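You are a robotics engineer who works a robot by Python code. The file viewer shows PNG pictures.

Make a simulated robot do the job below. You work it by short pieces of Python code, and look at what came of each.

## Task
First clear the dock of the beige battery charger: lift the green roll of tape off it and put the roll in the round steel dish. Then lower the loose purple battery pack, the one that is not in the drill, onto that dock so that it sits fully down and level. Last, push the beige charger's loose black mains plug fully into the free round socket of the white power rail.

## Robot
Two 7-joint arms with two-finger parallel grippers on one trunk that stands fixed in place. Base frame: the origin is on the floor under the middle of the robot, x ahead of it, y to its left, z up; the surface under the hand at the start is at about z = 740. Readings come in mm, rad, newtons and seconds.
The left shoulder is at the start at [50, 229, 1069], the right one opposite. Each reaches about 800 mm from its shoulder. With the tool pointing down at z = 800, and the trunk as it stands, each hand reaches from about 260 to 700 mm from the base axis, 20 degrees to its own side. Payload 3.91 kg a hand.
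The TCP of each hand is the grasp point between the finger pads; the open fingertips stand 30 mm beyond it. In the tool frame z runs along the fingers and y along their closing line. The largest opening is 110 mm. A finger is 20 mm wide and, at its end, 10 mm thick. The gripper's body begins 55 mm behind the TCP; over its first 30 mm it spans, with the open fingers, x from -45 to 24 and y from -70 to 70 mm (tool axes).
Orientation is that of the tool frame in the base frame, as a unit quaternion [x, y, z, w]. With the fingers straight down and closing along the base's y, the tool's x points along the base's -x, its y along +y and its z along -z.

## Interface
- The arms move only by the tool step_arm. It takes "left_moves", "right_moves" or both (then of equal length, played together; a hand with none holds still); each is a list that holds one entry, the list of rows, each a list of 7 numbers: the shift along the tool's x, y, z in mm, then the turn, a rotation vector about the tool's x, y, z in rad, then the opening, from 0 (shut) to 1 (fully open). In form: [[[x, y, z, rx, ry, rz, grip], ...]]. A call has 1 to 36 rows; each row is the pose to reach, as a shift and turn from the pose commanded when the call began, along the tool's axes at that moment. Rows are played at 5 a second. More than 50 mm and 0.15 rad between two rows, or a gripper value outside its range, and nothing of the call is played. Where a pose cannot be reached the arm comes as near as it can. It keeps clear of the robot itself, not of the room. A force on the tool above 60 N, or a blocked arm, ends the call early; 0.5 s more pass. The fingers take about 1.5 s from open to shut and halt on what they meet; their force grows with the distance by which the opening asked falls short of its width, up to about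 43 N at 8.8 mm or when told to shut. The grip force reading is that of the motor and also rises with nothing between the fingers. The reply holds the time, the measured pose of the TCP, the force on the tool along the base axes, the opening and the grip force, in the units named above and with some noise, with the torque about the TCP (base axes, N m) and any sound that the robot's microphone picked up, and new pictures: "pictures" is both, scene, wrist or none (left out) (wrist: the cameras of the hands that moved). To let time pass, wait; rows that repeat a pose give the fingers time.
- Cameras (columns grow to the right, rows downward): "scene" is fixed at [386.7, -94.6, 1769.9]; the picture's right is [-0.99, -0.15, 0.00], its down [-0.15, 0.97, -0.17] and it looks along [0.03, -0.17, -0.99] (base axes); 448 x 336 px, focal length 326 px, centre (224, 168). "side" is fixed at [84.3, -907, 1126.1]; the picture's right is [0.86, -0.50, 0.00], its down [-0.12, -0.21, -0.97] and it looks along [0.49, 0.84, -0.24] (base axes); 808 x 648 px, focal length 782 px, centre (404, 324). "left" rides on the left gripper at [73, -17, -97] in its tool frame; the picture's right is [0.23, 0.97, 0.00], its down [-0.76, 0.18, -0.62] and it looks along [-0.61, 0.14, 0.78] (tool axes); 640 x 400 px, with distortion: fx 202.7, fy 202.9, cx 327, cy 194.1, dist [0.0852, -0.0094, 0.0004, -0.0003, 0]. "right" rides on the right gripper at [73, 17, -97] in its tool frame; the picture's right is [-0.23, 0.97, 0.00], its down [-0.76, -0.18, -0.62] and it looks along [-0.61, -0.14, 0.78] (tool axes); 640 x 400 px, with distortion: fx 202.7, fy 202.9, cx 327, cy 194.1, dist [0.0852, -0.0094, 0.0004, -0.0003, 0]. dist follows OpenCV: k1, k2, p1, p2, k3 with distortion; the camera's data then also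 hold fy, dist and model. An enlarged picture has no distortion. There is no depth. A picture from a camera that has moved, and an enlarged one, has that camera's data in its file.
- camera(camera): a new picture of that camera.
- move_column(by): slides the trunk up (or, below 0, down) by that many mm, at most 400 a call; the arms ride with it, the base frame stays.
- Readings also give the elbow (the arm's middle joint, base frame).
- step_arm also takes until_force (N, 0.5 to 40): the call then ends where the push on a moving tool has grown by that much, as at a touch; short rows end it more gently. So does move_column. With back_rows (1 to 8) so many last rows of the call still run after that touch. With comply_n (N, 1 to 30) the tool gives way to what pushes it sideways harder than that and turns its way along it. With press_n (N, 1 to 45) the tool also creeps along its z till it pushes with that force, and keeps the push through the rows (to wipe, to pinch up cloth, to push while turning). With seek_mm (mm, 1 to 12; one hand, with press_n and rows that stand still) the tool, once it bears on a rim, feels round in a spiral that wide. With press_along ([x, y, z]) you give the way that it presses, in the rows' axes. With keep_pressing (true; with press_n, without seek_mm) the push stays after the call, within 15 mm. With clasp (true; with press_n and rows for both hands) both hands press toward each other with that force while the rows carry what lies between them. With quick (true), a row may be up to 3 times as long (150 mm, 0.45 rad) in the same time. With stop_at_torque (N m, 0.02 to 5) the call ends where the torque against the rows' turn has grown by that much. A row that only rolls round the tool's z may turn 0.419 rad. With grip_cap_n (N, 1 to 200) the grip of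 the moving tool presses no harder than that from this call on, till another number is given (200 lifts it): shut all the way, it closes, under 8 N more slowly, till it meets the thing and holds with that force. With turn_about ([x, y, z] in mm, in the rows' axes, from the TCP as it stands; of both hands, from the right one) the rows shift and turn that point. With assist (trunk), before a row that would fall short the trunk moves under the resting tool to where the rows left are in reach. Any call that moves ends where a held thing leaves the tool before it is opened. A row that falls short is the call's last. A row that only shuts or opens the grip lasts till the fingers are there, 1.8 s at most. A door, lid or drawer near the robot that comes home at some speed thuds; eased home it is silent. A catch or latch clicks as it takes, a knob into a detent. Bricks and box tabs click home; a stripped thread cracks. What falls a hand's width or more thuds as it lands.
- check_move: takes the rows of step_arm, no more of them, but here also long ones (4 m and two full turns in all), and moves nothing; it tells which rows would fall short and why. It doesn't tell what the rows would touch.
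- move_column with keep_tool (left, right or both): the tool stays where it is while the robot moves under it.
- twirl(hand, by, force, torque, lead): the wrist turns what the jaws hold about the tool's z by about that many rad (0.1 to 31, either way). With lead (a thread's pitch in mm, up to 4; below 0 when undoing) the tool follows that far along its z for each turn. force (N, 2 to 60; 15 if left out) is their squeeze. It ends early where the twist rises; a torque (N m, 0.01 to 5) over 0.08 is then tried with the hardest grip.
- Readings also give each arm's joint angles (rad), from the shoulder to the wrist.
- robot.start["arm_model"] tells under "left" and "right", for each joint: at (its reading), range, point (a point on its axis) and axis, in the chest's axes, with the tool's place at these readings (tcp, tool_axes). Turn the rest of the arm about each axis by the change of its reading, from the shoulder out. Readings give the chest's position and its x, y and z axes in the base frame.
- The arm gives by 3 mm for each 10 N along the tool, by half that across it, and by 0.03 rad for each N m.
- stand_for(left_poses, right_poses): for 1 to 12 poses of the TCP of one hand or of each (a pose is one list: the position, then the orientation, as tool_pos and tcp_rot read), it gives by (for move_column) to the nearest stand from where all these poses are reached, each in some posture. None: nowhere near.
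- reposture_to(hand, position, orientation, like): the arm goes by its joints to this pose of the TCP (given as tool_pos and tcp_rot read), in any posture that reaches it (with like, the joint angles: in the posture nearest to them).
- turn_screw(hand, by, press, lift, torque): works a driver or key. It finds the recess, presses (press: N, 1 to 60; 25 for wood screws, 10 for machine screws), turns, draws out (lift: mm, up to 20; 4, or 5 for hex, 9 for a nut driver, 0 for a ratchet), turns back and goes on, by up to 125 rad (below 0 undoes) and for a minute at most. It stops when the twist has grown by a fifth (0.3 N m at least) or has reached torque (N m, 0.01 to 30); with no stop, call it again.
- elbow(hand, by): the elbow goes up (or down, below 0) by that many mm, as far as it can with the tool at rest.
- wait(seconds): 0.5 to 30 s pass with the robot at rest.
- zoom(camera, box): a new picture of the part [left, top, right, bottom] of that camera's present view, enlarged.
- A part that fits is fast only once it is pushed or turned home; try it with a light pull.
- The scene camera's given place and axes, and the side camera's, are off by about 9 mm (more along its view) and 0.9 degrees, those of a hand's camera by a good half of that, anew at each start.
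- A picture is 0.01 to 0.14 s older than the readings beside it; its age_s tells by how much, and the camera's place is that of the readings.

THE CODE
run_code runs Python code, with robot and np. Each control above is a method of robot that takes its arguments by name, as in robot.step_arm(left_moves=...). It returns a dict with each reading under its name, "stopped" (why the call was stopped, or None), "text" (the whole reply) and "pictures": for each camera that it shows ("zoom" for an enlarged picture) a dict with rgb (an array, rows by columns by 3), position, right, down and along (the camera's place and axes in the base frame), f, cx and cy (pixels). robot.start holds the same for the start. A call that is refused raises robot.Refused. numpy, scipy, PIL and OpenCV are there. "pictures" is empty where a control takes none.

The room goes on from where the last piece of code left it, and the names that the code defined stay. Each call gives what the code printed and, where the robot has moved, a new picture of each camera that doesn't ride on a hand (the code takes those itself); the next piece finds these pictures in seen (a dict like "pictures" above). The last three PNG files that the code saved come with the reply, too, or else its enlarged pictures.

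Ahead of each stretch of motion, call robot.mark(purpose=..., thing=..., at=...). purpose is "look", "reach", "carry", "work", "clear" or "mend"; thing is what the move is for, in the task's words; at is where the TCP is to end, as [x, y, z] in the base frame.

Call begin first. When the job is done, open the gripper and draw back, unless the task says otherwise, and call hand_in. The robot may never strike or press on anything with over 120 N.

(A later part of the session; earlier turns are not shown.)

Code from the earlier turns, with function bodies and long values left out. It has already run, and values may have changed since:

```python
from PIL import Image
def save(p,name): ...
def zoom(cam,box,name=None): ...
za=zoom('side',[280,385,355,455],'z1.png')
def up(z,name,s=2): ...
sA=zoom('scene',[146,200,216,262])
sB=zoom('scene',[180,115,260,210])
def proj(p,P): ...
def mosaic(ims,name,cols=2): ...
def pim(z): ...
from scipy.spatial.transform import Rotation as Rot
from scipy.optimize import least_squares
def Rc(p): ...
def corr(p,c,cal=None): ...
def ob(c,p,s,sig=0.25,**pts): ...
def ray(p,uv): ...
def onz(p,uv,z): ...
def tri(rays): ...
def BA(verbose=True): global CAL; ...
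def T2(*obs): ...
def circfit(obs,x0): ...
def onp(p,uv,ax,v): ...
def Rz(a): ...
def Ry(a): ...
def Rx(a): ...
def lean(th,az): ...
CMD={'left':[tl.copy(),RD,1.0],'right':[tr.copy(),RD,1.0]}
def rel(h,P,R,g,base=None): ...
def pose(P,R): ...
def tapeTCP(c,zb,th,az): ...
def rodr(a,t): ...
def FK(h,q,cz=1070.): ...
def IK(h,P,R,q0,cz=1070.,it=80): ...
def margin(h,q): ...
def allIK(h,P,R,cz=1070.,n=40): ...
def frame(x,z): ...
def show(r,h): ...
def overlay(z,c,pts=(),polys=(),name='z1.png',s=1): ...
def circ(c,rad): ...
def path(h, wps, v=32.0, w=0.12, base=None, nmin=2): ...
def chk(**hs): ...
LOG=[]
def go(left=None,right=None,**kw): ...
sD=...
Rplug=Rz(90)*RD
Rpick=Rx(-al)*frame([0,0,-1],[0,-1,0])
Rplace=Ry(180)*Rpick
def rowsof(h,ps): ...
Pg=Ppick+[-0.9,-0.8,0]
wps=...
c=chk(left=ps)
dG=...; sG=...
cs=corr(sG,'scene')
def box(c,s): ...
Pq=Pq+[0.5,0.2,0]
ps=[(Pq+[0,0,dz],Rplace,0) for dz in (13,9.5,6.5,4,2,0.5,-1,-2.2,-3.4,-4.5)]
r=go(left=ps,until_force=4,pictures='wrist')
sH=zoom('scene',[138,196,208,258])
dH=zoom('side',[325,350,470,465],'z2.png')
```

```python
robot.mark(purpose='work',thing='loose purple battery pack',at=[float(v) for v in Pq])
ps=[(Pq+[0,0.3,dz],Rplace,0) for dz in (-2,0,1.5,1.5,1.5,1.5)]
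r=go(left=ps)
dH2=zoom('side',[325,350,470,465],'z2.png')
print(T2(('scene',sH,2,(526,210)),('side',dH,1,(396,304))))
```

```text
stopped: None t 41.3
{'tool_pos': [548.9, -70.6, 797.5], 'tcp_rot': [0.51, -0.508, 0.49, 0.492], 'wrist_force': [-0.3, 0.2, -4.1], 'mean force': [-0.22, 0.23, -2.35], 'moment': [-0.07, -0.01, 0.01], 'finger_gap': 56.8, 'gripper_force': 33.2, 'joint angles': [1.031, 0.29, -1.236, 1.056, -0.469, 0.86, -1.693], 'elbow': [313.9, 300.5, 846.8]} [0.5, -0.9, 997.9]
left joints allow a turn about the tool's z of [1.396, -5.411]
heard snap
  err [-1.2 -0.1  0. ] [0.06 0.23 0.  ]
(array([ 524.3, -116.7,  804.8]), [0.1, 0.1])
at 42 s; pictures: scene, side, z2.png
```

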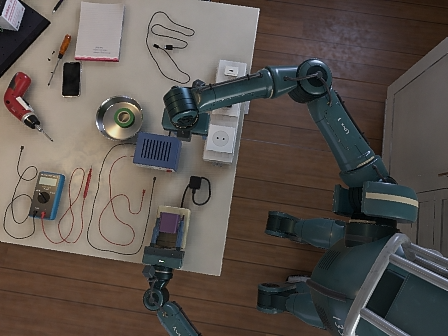

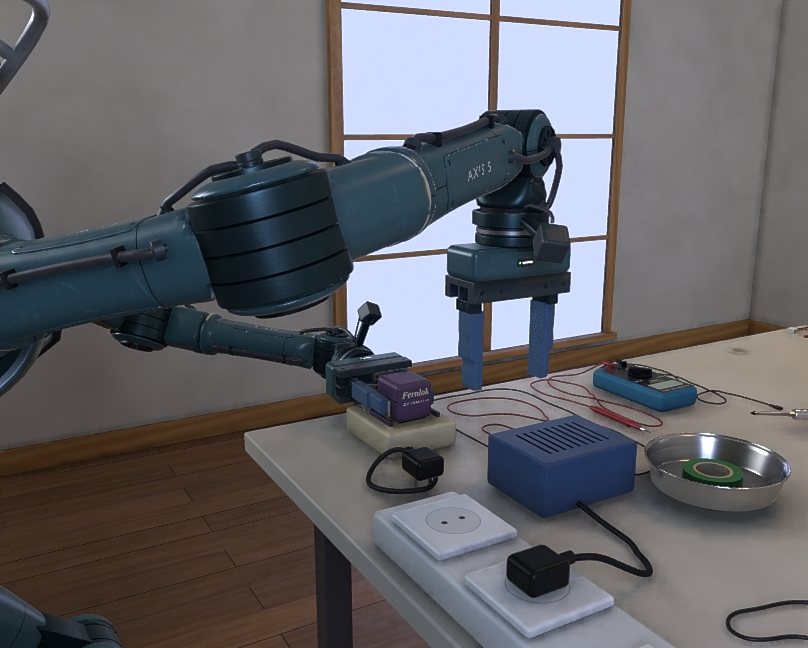

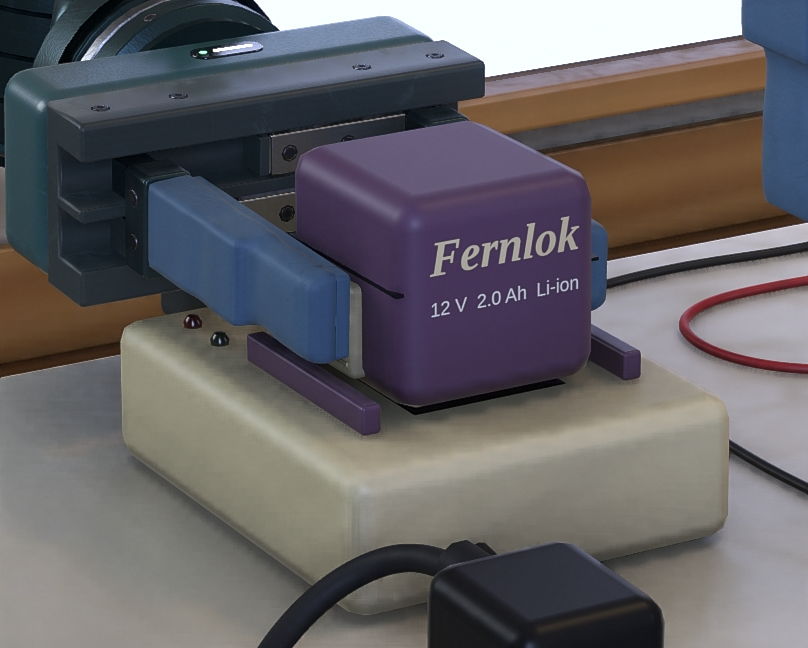

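```python
print(LOG[-2]['text'].split('\n')[-3:],LOG[-1]['text'].split('\n')[-3:])
Pq=Pq+[0,0.4,0]
robot.mark(purpose='work',thing='loose purple battery pack',at=[float(v) for v in Pq])
ps=[(Pq+[0,0,dz],Rplace,0) for dz in (6,13,18,18,14,9,5,2,0,-2,-4,-5.5,-7,-7,-7,-7)]
r=go(left=ps)
dH3=zoom('side',[325,350,470,465],'z2.png')
sH3=zoom('scene',[138,196,208,258]); up(sH3,'z1.png')
```

```text
['chest position: [-1.4, 0.5, 999.0]', 'chest axes: [[1.0, 0.0, 0.0007], [0.0, 1.0, -0.0002], [-0.0007, 0.0002, 1.0]]', 'heard: snap'] ['chest position: [0.5, -0.9, 997.9]', 'chest axes: [[1.0, 0.0, -0.0004], [0.0, 1.0, 0.0001], [0.0004, -0.0001, 1.0]]', 'heard: snap']
stopped: None t 45.0
{'tool_pos': [550.1, -70.1, 794.5], 'tcp_rot': [0.506, -0.503, 0.494, 0.496], 'wrist_force': [0.0, 3.2, 7.9], 'mean force': [0.1, 1.17, 6.74], 'moment': [-0.61, 0.22, -0.06], 'finger_gap': 56.8, 'gripper_force': 33.3, 'joint angles': [1.03, 0.281, -1.244, 1.031, -0.435, 0.874, -1.726], 'elbow': [312.2, 297.2, 847.8]} [-1.1, 0.4, 998.7]
left joints allow a turn about the tool's z of [1.396, -5.411]
heard snap
  err [0.  0.3 5.5] [-0.91  0.29  0.06]
at 45 s; pictures: scene, side, z2.png, z1.png
```

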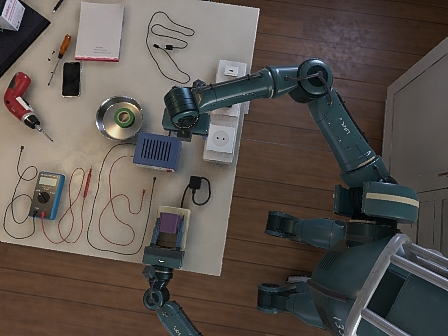

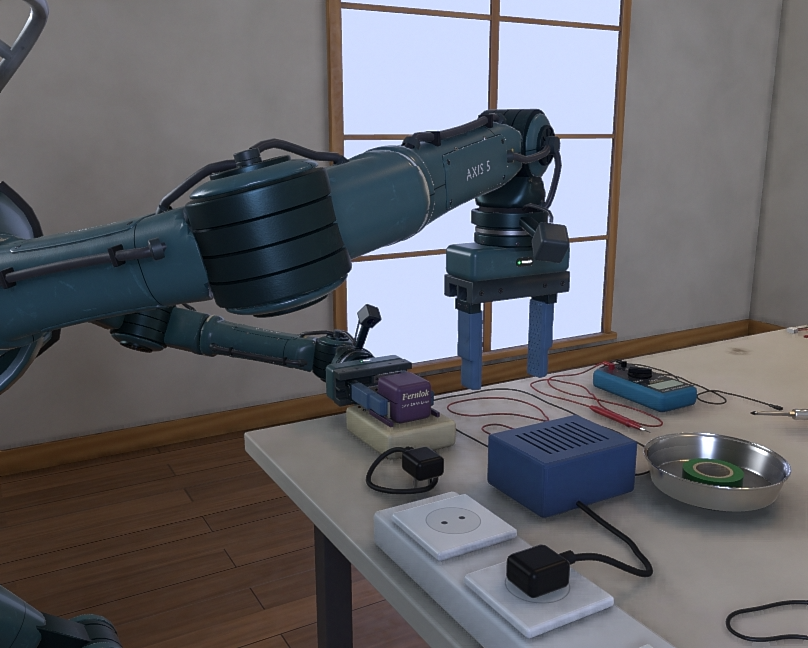

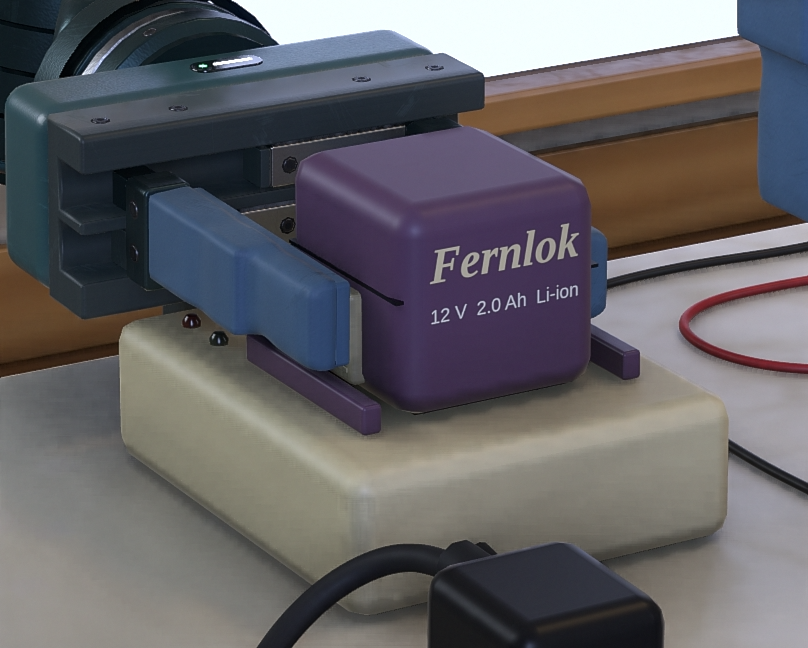

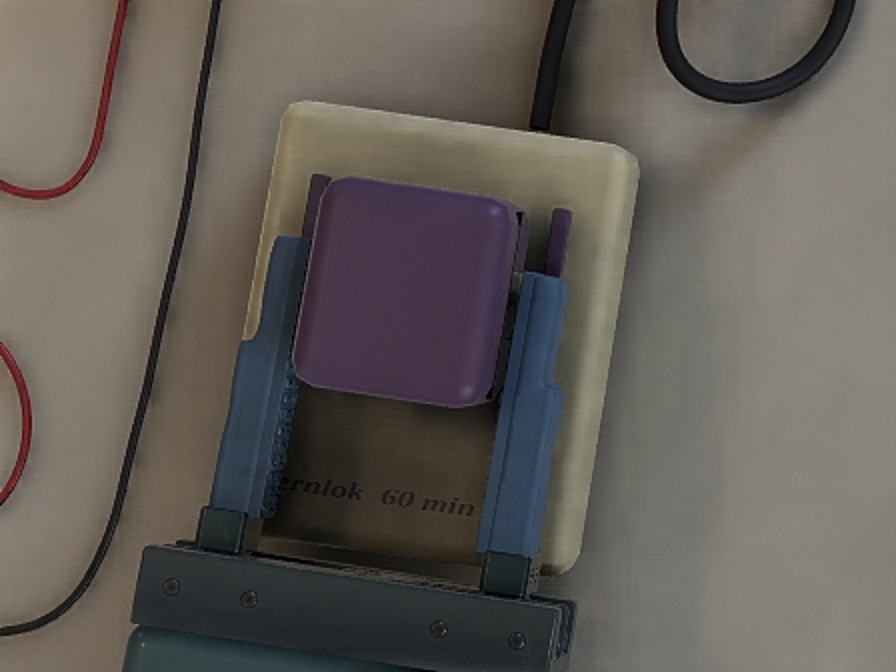

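```python
Prest=np.array([535.,50,870]); g=0.72
robot.mark(purpose='clear',thing='loose purple battery pack',at=[float(v) for v in Prest])
P0=Pq+[0,0,-2.8]
ps=[(Pq+[0,0,-4.5],Rplace,0),(P0,Rplace,0),(P0,Rplace,g)]+path('left',[(Pq+[0,14,6],Rplace,g),(Pq+[0,52,24],Rplace,g),(Prest,Rplace,g)],base=(P0,Rplace,g),v=22)
c=chk(left=ps);print(len(ps),c)
r=go(left=ps,pictures='wrist'); L3=r['pictures']['left']; save(L3,'l.png')
dI=zoom('side',[325,350,470,465],'z2.png')
sI=zoom('scene',[138,196,208,258]); up(sI,'z1.png')
```

```text
12 every row is in reach
stopped: None t 48.8
{'tool_pos': [534.8, 49.2, 869.3], 'tcp_rot': [0.509, -0.507, 0.494, 0.49], 'wrist_force': [0.1, -0.5, -0.2], 'moment': [-0.01, 0.0, 0.02], 'finger_gap': 78.9, 'gripper_force': 0.0, 'joint angles': [1.103, 0.656, -1.213, 1.356, -0.393, 0.93, -1.576], 'elbow': [283.7, 401.0, 891.0]} [-0.6, 0.3, 999.0]
left joints allow a turn about the tool's z of [1.745, -5.236]
heard snap
  err [-0.2 -0.8 -0.7] [-0.17 -0.12  0.34]
at 49 s; pictures: scene, side, l.png, z2.png, z1.png
```

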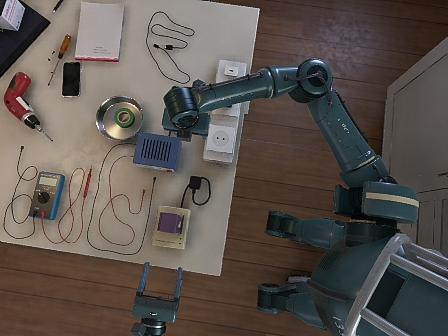

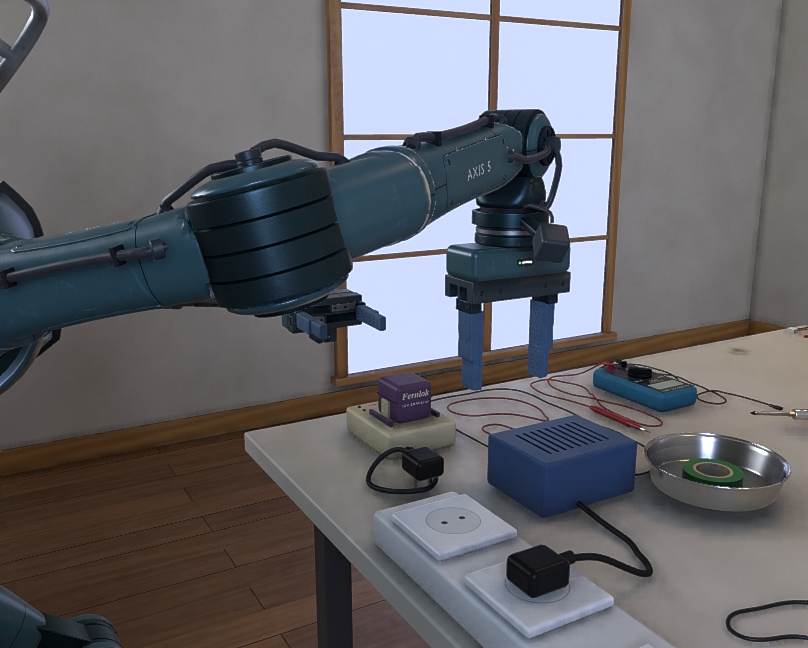

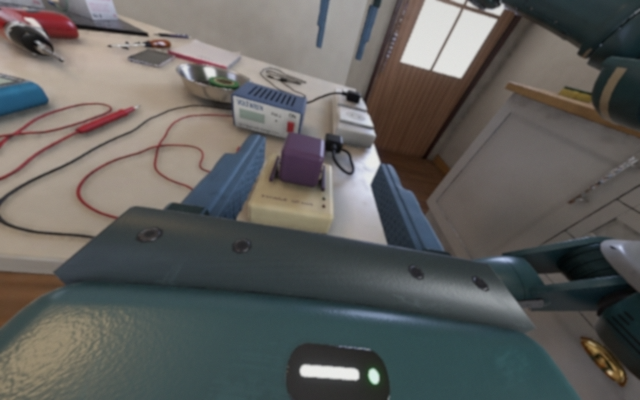

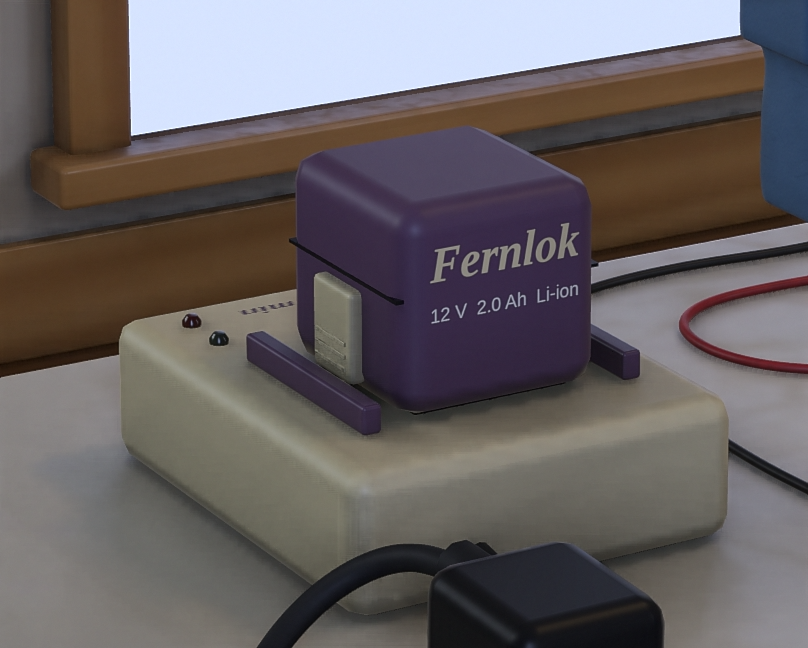

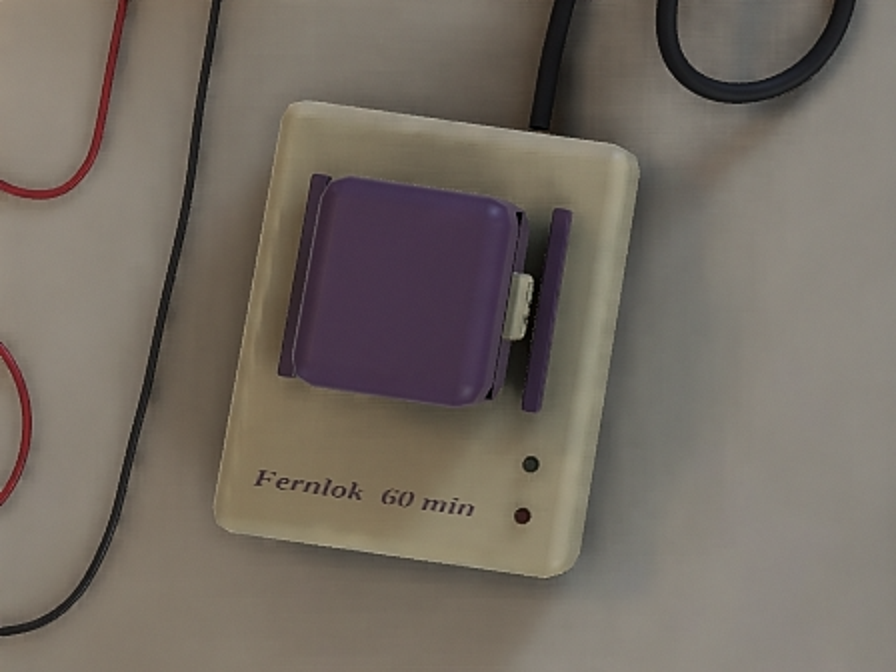

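```python
def gam(z,name,s=1,gm=0.55):
    a=(np.asarray(z['rgb'])/255.)**gm*255; im=Image.fromarray(a.astype(np.uint8)); im=im.resize((im.width*s,im.height*s),Image.BICUBIC); im.save(name); return im
pS=zoom('scene',[178,168,218,198]); gam(pS,'z1.png',2)
pD=zoom('side',[390,438,455,498]); gam(pD,'z2.png')
pR=zoom('right',[320,155,400,215]); gam(pR,'z3.png',2)
```

```text
at 49 s; pictures: z1.png, z2.png, z3.png
```

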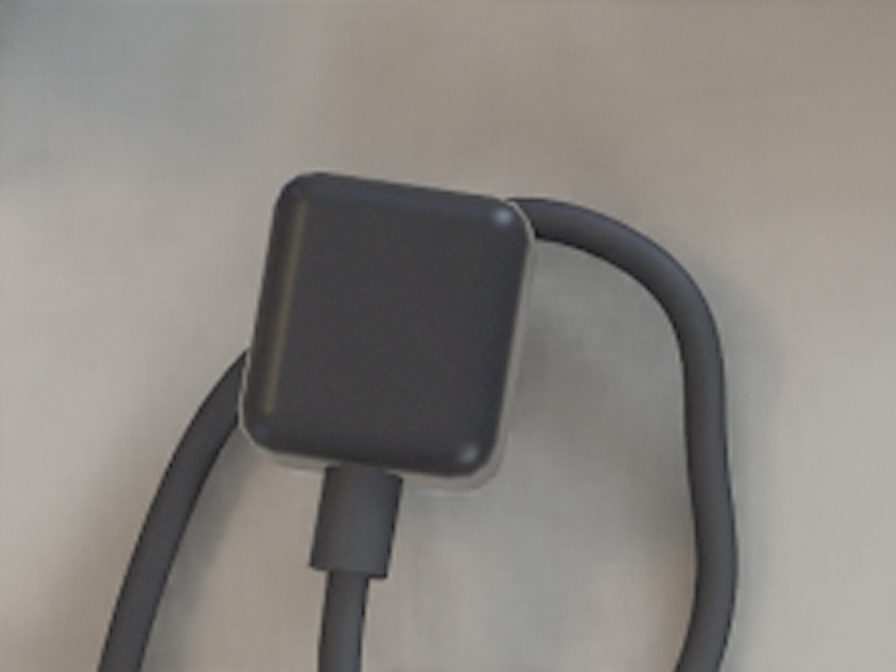

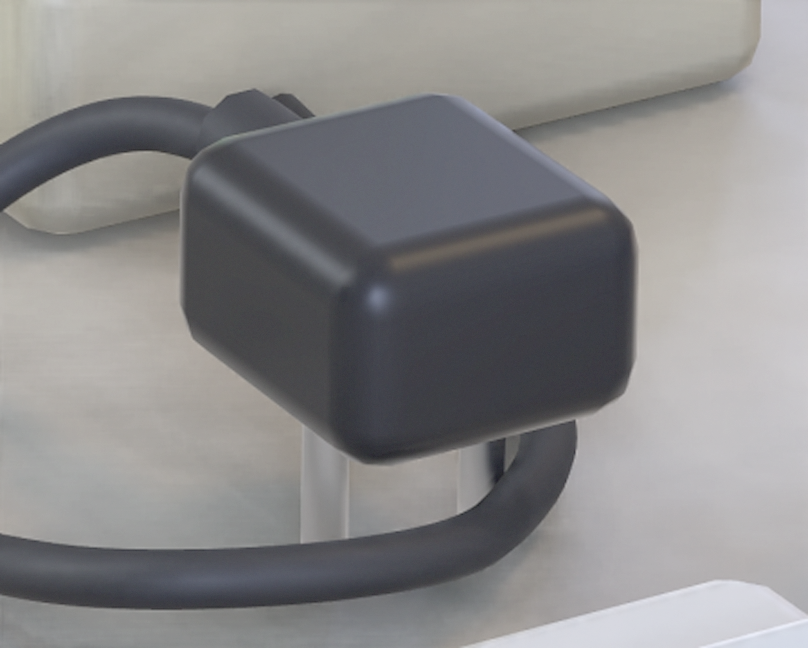

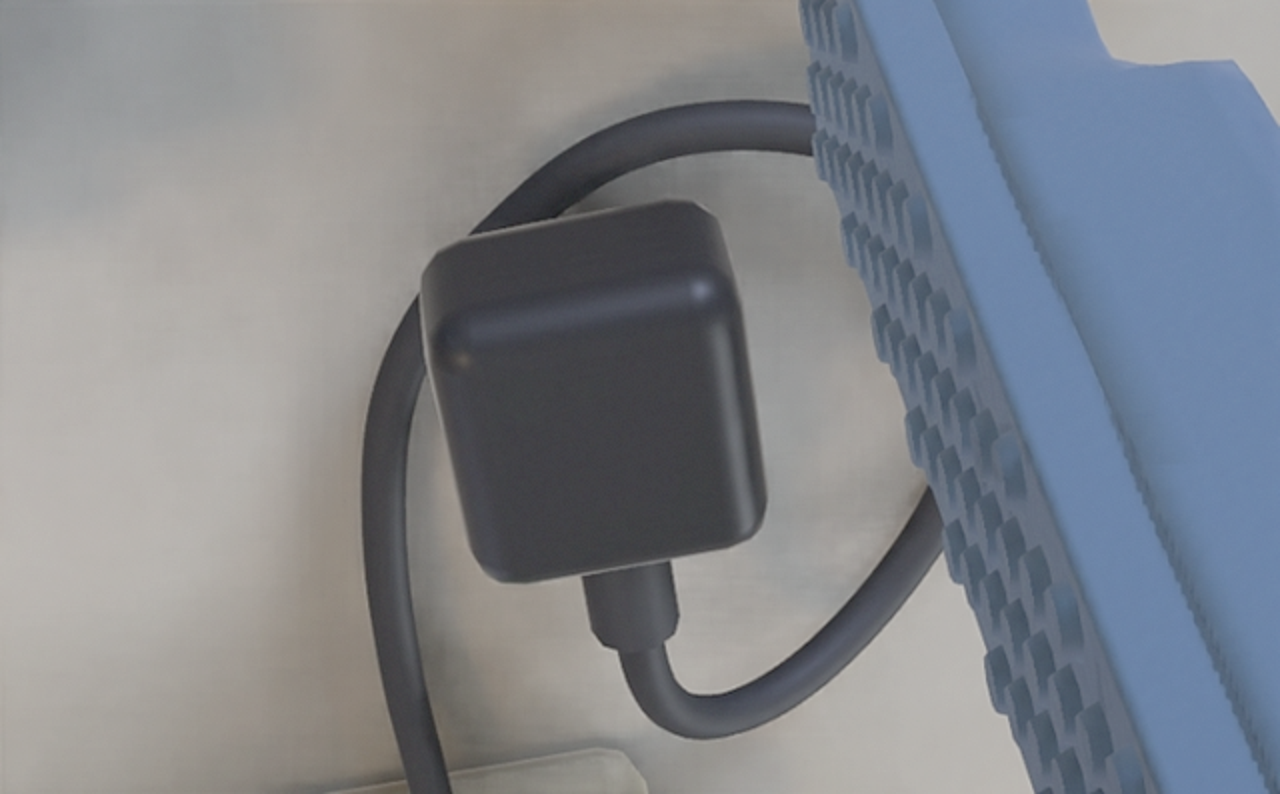

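```python
kR=zoom('right',[345,20,450,105]); gam(kR,'z1.png',2,1)
pL=zoom('left',[315,115,375,180]); gam(pL,'z2.png',2)
kD=zoom('side',[415,490,495,550]); gam(kD,'z3.png',1,1)
```

```text
at 49 s; pictures: z1.png, z2.png, z3.png
```

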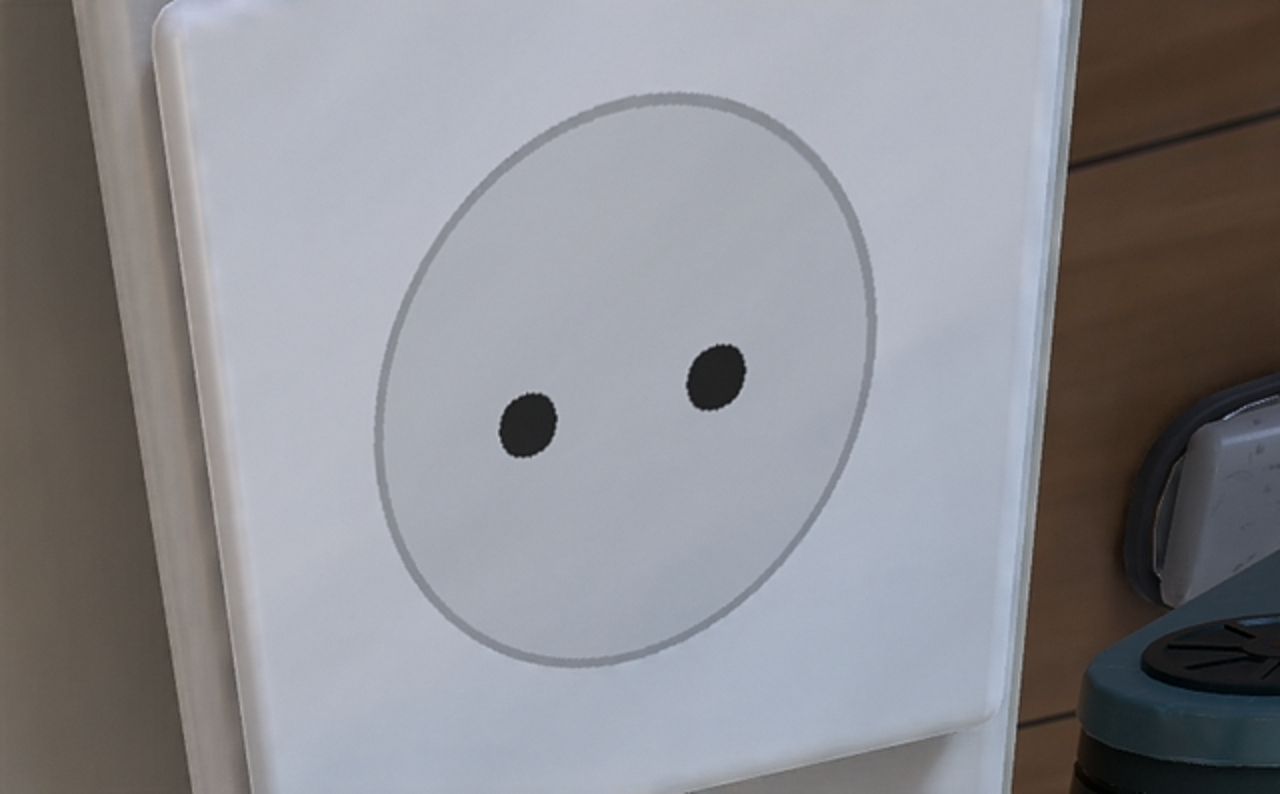

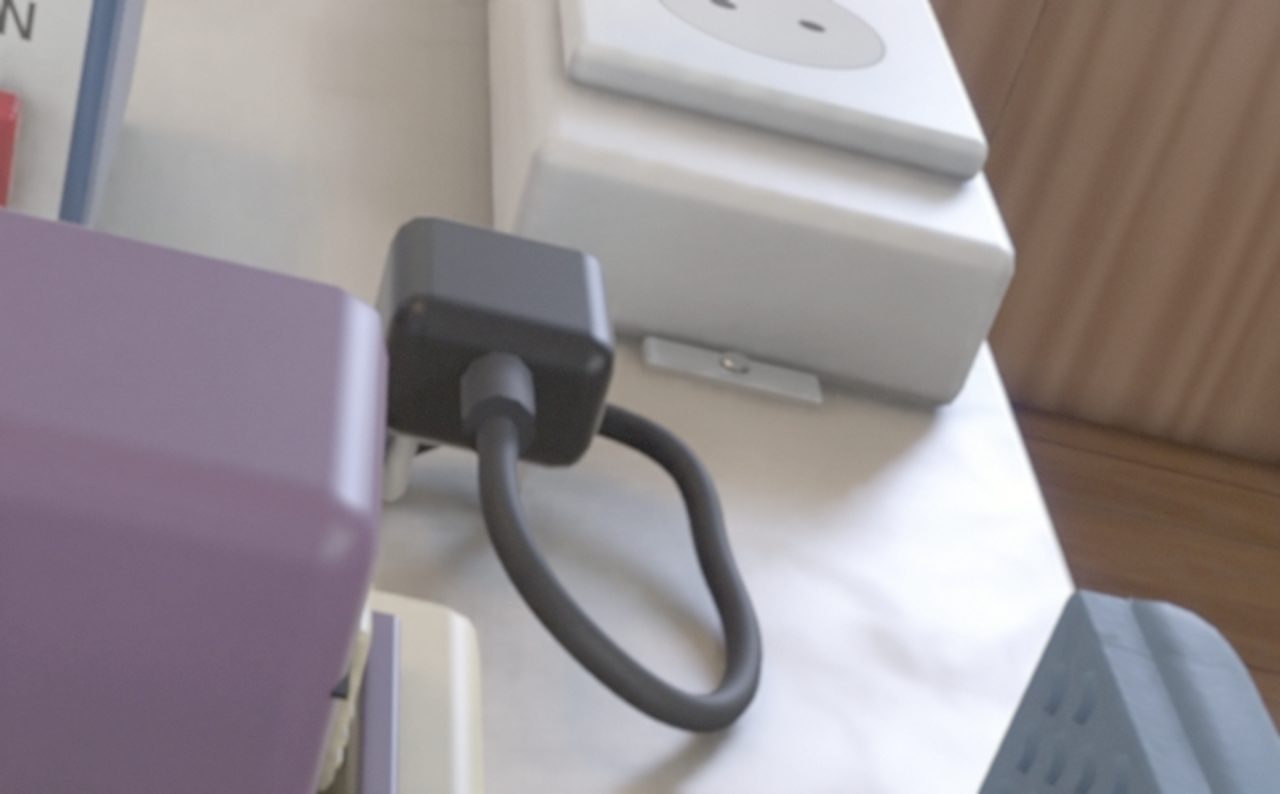

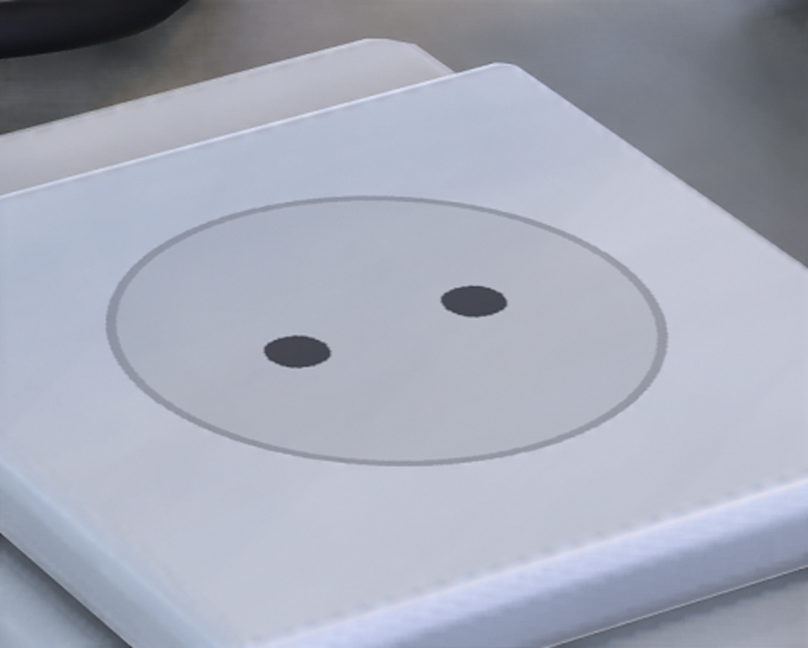

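```python
print('holes',T2(('scene',sB,2,(431,163.5)),('side',kD,1,(474,301))),T2(('scene',sB,2,(473.5,170)),('side',kD,1,(297,351.5))))
print('holes by right cam',onz(corr(kR,'right'),(528/2,425/2),785.6),onz(corr(kR,'right'),(716/2,377/2),785.6), 'cam tcp',kR['position']-Rplug.apply([73,17,-97]))
def silres(rays,c,R,hs,rad):
    out=[]
    for o,d in rays:
        t0=(c-o)@d; T=t0+np.linspace(-40,40,321); X=R.inv().apply(o+T[:,None]*d-c)
        q=np.abs(X)-(hs-rad); sd=np.linalg.norm(np.maximum(q,0),axis=1)+np.minimum(q.max(1),0)-rad
        out.append(sd.min())
    return np.array(out)
def mk(c,p,s,uvs,off=0): 
    return [(ray(corr(p,c),np.array(uv,float)/s)[0]+off,ray(corr(p,c),np.array(uv,float)/s)[1]) for uv in uvs]
rs=mk('scene',pS,2,[(340,174),(410,184),(485,195),(273,215),(258,310),(244,400),(530,260),(517,350),(501,440),(290,456),(440,477)])
rd=mk('side',pD,1,[(181,210),(181,290),(215,358),(320,438),(420,457),(560,421),(636,270),(636,350),(480,110),(600,189),(330,115),(410,97)])
offr=np.array([443.3,-369.65,785.6])-(onz(corr(kR,'right'),(528/2,425/2),785.6)+onz(corr(kR,'right'),(716/2,377/2),785.6))/2
rr=mk('right',pR,2,[(490,230),(650,202),(745,310),(765,480),(550,578),(720,548),(433,380),(468,530),(421,290)],offr)
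def res(x): return np.r_[silres(rs+rd+rr,x[:3],Rot.from_rotvec(x[3:6]),x[6:9],x[9]),(x[9]-4.5)*0.2]
S=least_squares(res,[499,-222,771,0,0,0,18,20,12,4.5],diff_step=None,x_scale=[1,1,1,.05,.05,.05,1,1,1,1]); x=S.x
print(x[:3].round(2),np.degrees(x[3:6]).round(2),(2*x[6:9]).round(1),x[9].round(1),np.abs(S.fun).max())
PLUG=x.copy()
cd=corr(pD,'side')
print('pins',onp(cd,(325,520),0,x[0]-9.5),onp(cd,(481,470),0,x[0]+9.5))
print('pin tip by left',onp(corr(pL,'left'),(393/2,497/2),2,740), 'hole by left',onz(corr(pL,'left'),(812/2,25/2),785.6))
```

```text
holes (array([ 452.7, -369.7,  785.7]), [0.0, 0.0]) (array([ 433.7, -369.6,  785.6]), [0.1, 0.1])
holes by right cam [ 452.52577195 -369.67828535  785.6       ] [ 433.76361343 -369.70123726  785.6       ] cam tcp [ 519.5 -340.   926.9]
[ 499.3  -223.07  772.31] [ 0.78 -1.55 -0.03] [34.6 37.7 22.4] 3.4 0.7868398522931073
pins [ 489.8 -222.5  747.3] [ 508.8 -222.1  748.3]
pin tip by left [ 508.  -219.3  740. ] hole by left [ 436.14831413 -359.45707241  785.6       ]
at 49 s; pictures: none, as the robot has not moved
```

```python
print(r['right_tool_pos'],r['right_tcp_rot'])
CMD['right'][0]=np.array([519.6,-339.7,926.8])
Pk=np.array([499.3,-222.6,795.]); g=0.5
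robot.mark(purpose='reach',thing='black mains plug',at=[float(v) for v in Pk])
ps=path('right',[(Pk+[3,-18,62],Rplug,g),(Pk+[0,0,28],Rplug,g),(Pk,Rplug,g)],v=24)
Ps=np.array([443.2,-369.65,795+45.6])
c=chk(right=ps+[(Pk+[0,0,60],Rplug,0),(Ps+[0,0,20],Rplug,0),(Ps+[0,0,-25],Rplug,0)]);print(len(ps),c)
if c.startswith('every'):
    r=go(right=ps,pictures='wrist')
    qR=zoom('right',[250,100,400,230]); gam(qR,'z1.png',2)
    qD=zoom('side',[370,410,480,505]); gam(qD,'z2.png')
```

```text
[519.0, -340.8, 926.9] [-0.706, 0.708, 0.0, 0.0]
10 every row is in reach
stopped: None t 51.4
{'tool_pos': [497.6, -222.6, 794.4], 'tcp_rot': [-0.706, 0.708, 0.001, 0.001], 'wrist_force': [-0.5, 0.2, -0.3], 'moment': [0.01, 0.0, 0.01], 'finger_gap': 55.0, 'gripper_force': 0.1, 'joint angles': [1.682, 0.773, -1.772, 1.623, 1.648, -1.442, -0.731], 'elbow': [283.5, -433.0, 1021.9]} [-0.6, 0.3, 998.3]
right joints allow a turn about the tool's z of [3.665, -2.269]
heard snap
  err [-1.7  0.  -0.6] [ 0.16 -0.   -0.16]
at 52 s; pictures: scene, side, z1.png, z2.png
```

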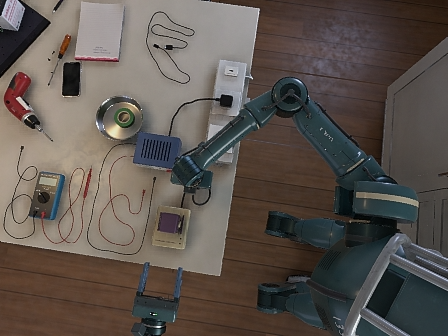

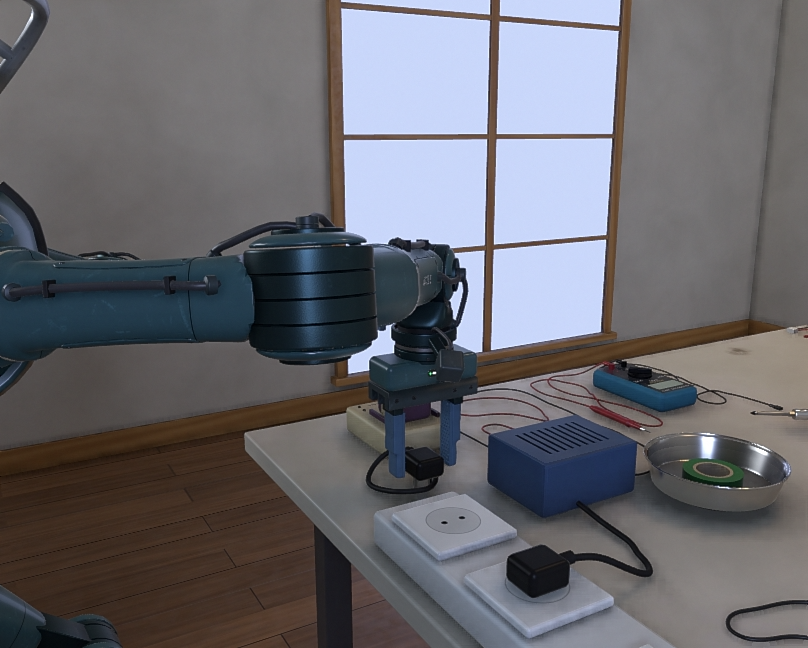

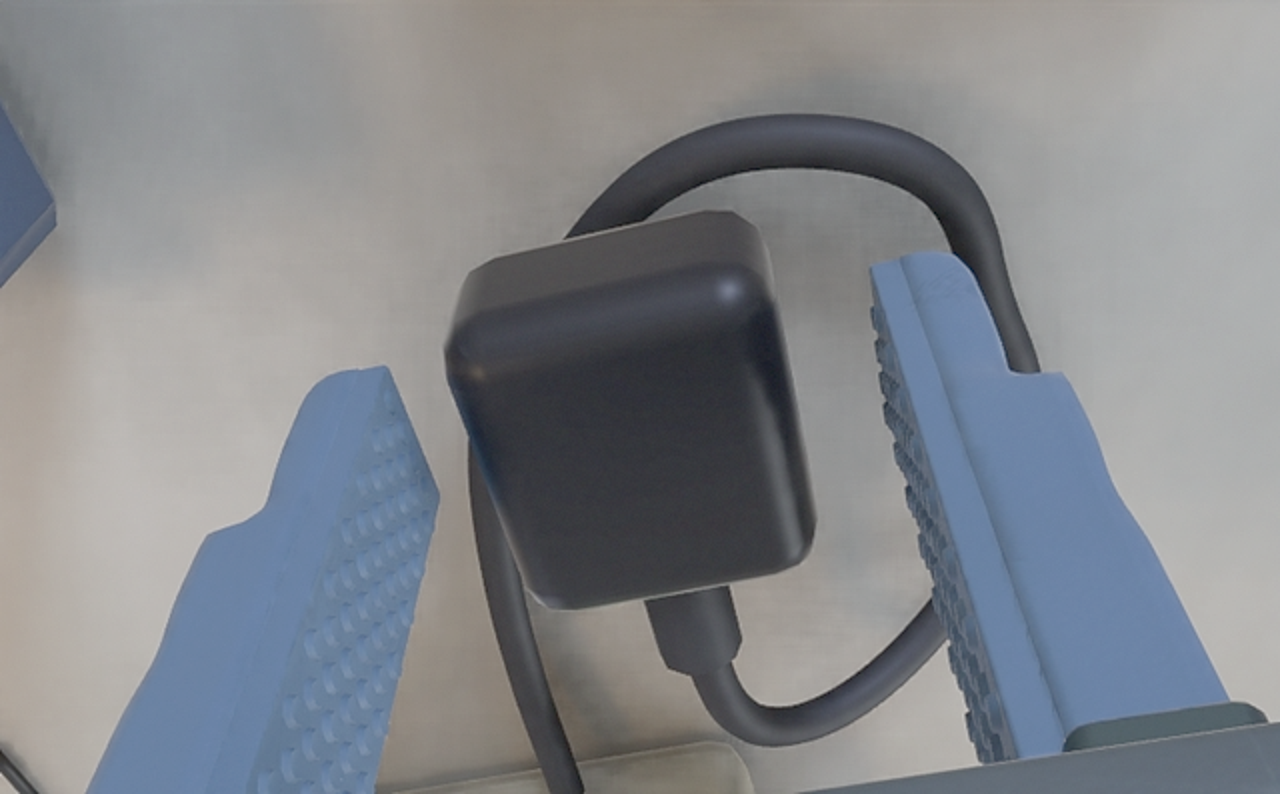

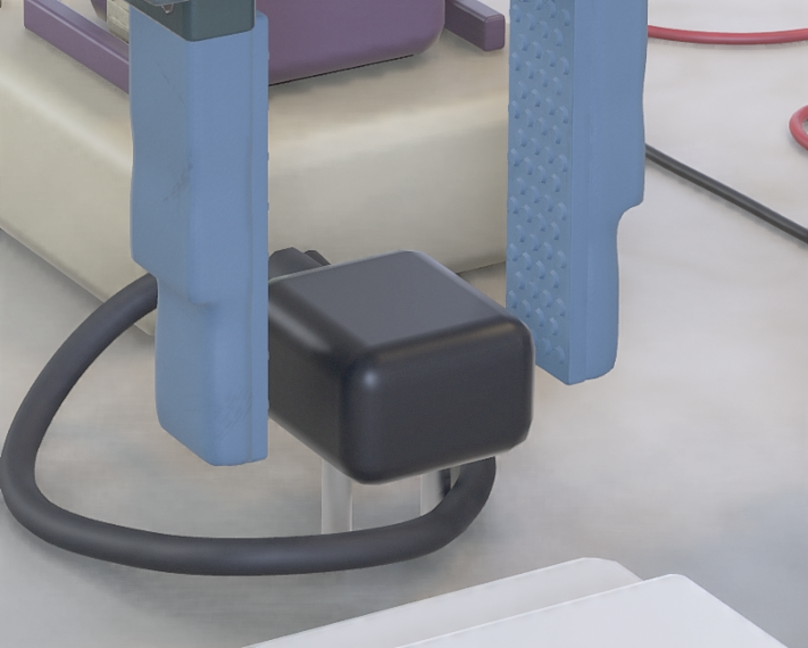

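```python
w=robot.wait(seconds=0.5); print(w['text'])
sJ=zoom('scene',[138,196,208,258]); up(sJ,'z1.png')
bL=zoom('left',[250,125,350,215]); gam(bL,'z2.png',2,0.7)
print(qR['position']-Rplug.apply([73,17,-97]))
print('fingers',T2(('right',qR,2,(869,266)),('side',qD,1,(267,460))),T2(('right',qR,2,(387,365)),('side',qD,1,(568,386))))
```

```text
time: 52.7
left_tool_pos: [534.8, 48.9, 869.4]
left_tcp_rot: [-0.508, 0.508, -0.493, -0.491]
left_wrist_force: [-0.6, 0.3, -0.7]
left_mean force: [-0.22, 0.09, -0.22]
left_moment: [0.0, 0.0, 0.02]
left_finger_gap: 78.9
left_gripper_force: 0.2
left_joint angles: [1.103, 0.656, -1.213, 1.358, -0.393, 0.93, -1.574]
left_elbow: [281.2, 405.7, 890.5]
right_tool_pos: [499.4, -222.6, 796.3]
right_tcp_rot: [-0.706, 0.708, 0.001, 0.001]
right_wrist_force: [0.8, 0.1, -0.5]
right_mean force: [-0.41, -0.06, 0.35]
right_moment: [-0.05, 0.0, -0.01]
right_finger_gap: 55.0
right_gripper_force: 0.0
right_joint angles: [1.682, 0.773, -1.772, 1.623, 1.648, -1.442, -0.731]
right_elbow: [285.9, -431.2, 1021.3]
trunk travel left (down, up): [-219.0, 284.0]
chest position: [-0.6, 0.3, 998.3]
chest axes: [[1.0, 0.0, 0.0], [0.0, 1.0, 0.0], [0.0, 0.0, 1.0]]
heard: snap
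[ 499.3 -222.8  795.8]
fingers (array([ 471.4, -231.9,  765.7]), [0.1, 0.1]) (array([ 527.3, -232.7,  766.4]), [0.2, 0.2])
at 53 s; pictures: scene, side, z1.png, z2.png
```

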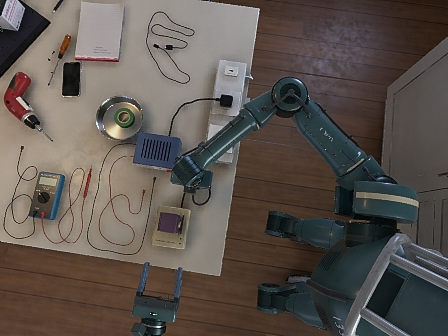

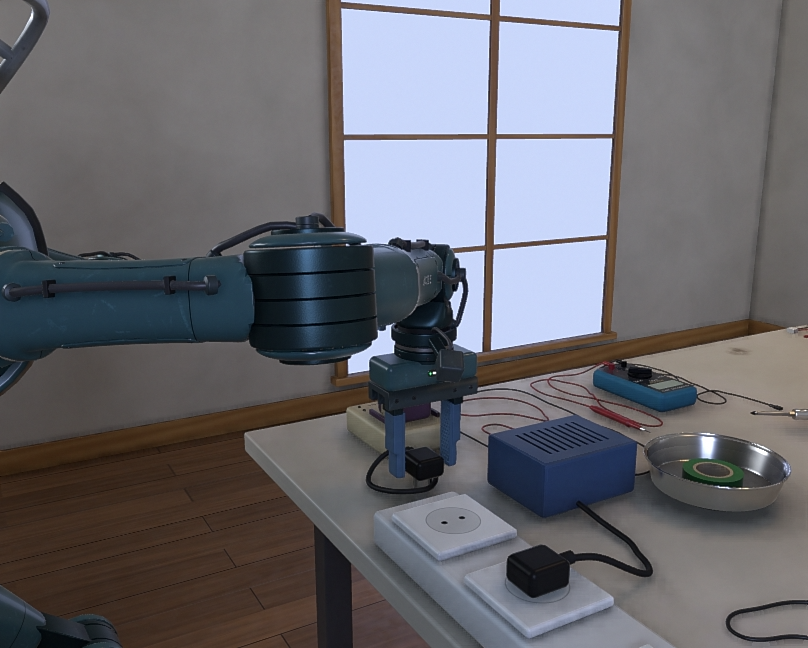

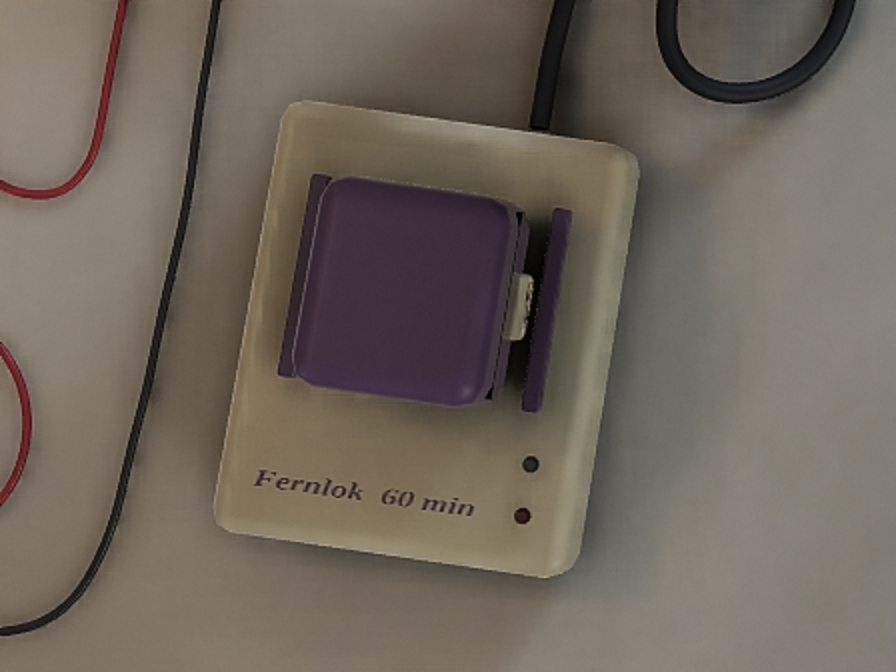

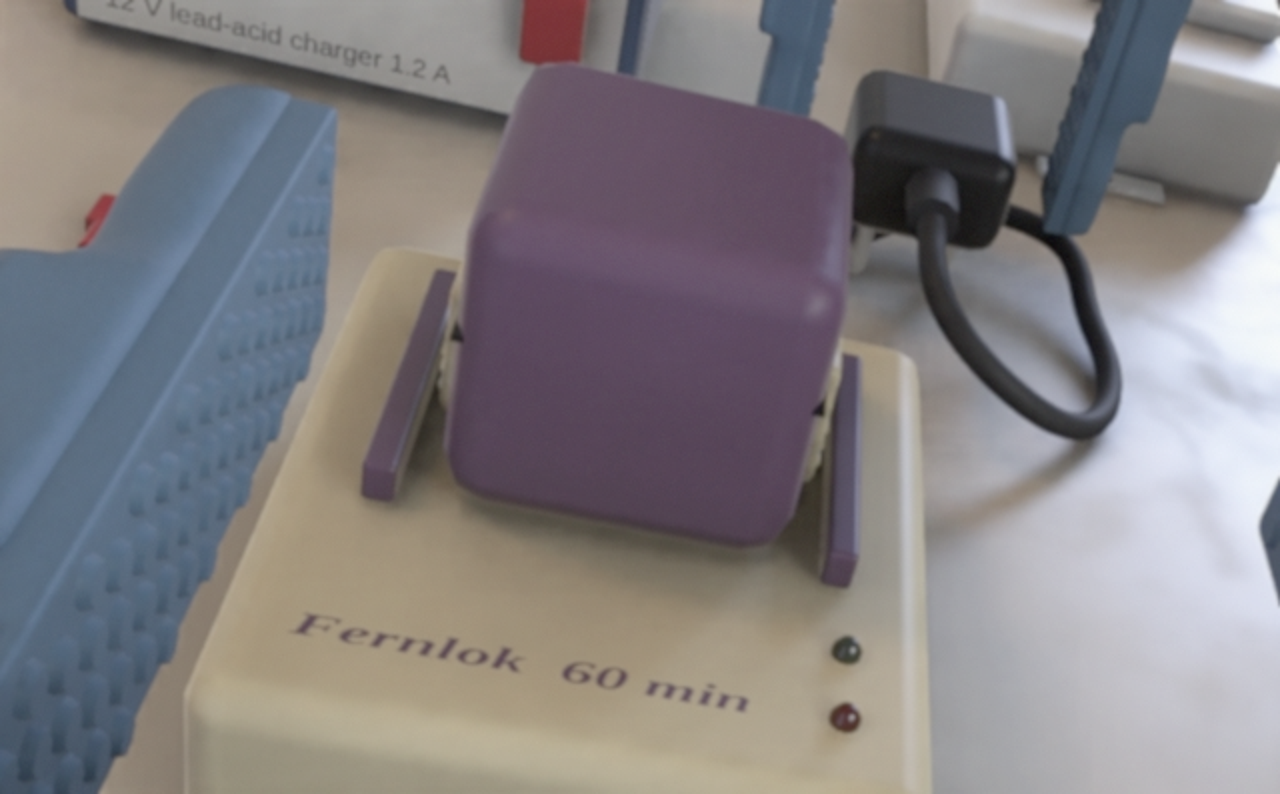

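```python
for a,b in [((400,334),(324,357)),((427,177),(414,415)),((287,155),(567,385)),((362.5,247),(424,373.5)),((323.5,241),(465,365))]:
    print('dock',T2(('scene',sD,2,a),('side',dG,1,b)))
print('ridge -x-y',T2(('scene',sI,2,(525,212)),('side',dI,1,(396,303))),'-x+y',T2(('scene',sI,2,(493,399)),('side',dI,1,(289,240))))
print('ridge +x-y',onp(corr(dI,'side'),(599,265),1,-116.2))
rs=mk('scene',sI,2,[(360,177),(480,194),(316,210),(296,340),(330,390),(440,405)])
rd=mk('side',dI,1,[(296,190),(297,320),(350,144),(440,129),(500,137),(570,173),(591,210),(590,310),(450,407),(540,388),(385,398)])
def fitbox(rays,x0):
    S=least_squares(lambda x:silres(rays,x[:3],Rot.identity(),x[3:6],x[6]),x0); return S.x.round(2),np.abs(S.fun).max().round(2)
print(fitbox(rs+rd,[551,-91,802,25,28,25,6]))
rs=mk('scene',sA,2,[(630,409),(740,427),(578,450),(557,580),(590,626),(700,641)])
rd=mk('side',za,1,[(134,220),(140,430),(220,148),(400,115),(480,130),(565,188),(600,270),(604,480),(350,583),(540,543),(200,528)])
print(fitbox(rs+rd,[451,-30,765,25,28,25,6]))
```

```text
dock (array([531. , -70.5, 776.4]), [0.1, 0.1])
dock (array([ 530.8, -113.8,  776.7]), [0.2, 0.2])
dock (array([ 570.5, -114. ,  776.4]), [0.1, 0.1])
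dock (array([545.3, -92.3, 776.8]), [0.0, 0.0])
dock (array([556.2, -92.3, 776.8]), [0.0, 0.0])
ridge -x-y (array([ 524.5, -116.2,  804.8]), [0.2, 0.2]) -x+y (array([524.4, -66. , 804.6]), [0.1, 0.1])
ridge +x-y [ 577.3 -116.2  804.7]
(array([551.1 , -90.56, 801.37,  25.83,  27.99,  24.94,   7.55]), np.float64(0.51))
(array([450.8 , -30.59, 766.01,  25.72,  27.87,  24.88,   7.05]), np.float64(0.87))
at 53 s; pictures: none, as the robot has not moved
```

```python
r=go(right=[(Pk,Rplug,0)],grip_cap_n=200)
gR=zoom('right',[250,100,400,230])
Ps=np.array([443.2,-369.8,839.9])
if 28<r['right_finger_gap']<38:
    robot.mark(purpose='carry',thing='black mains plug',at=[float(v) for v in Ps])
    ps=path('right',[(Pk+[0,0,28],Rplug,0),(Pk+[-12,-32,60],Rplug,0),(Ps+[6,18,20],Rplug,0),(Ps+[0,0,5],Rplug,0)],v=20)
    r=go(right=ps,pictures='wrist')
hR=zoom('right',[250,100,400,230]); gam(hR,'z1.png',2)
hD=zoom('side',[395,440,505,545]); gam(hD,'z2.png')
hL=zoom('left',[315,75,395,165]); gam(hL,'z3.png',2)
```

```text
stopped: None t 53.5
{'tool_pos': [499.4, -222.5, 796.3], 'tcp_rot': [-0.706, 0.708, 0.001, 0.001], 'wrist_force': [0.6, 0.5, 1.6], 'mean force': [0.06, 0.12, -0.13], 'moment': [0.0, 0.03, 0.03], 'finger_gap': 35.3, 'gripper_force': 43.2, 'joint angles': [1.682, 0.773, -1.772, 1.623, 1.648, -1.442, -0.731], 'elbow': [285.9, -431.2, 1021.3]} [-0.6, 0.3, 998.3]
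right joints allow a turn about the tool's z of [3.665, -2.269]
heard snap
  err [0.1 0.1 1.3] [ 0.16 -0.   -0.16]
stopped: None t 56.6
{'tool_pos': [443.2, -368.5, 844.8], 'tcp_rot': [-0.706, 0.708, 0.0, -0.001], 'wrist_force': [-0.6, 1.3, -1.0], 'moment': [0.09, -0.02, 0.02], 'finger_gap': 35.3, 'gripper_force': 43.2, 'joint angles': [1.82, 1.197, -1.77, 1.758, 1.667, -1.59, -1.016], 'elbow': [177.6, -510.9, 1026.6]} [-0.6, 0.3, 998.4]
right joints allow a turn about the tool's z of [4.014, -1.92]
heard snap
  err [ 0.   1.3 -0.1] [-0.08  0.08 -0.16]
at 58 s; pictures: scene, side, z1.png, z2.png, z3.png
```

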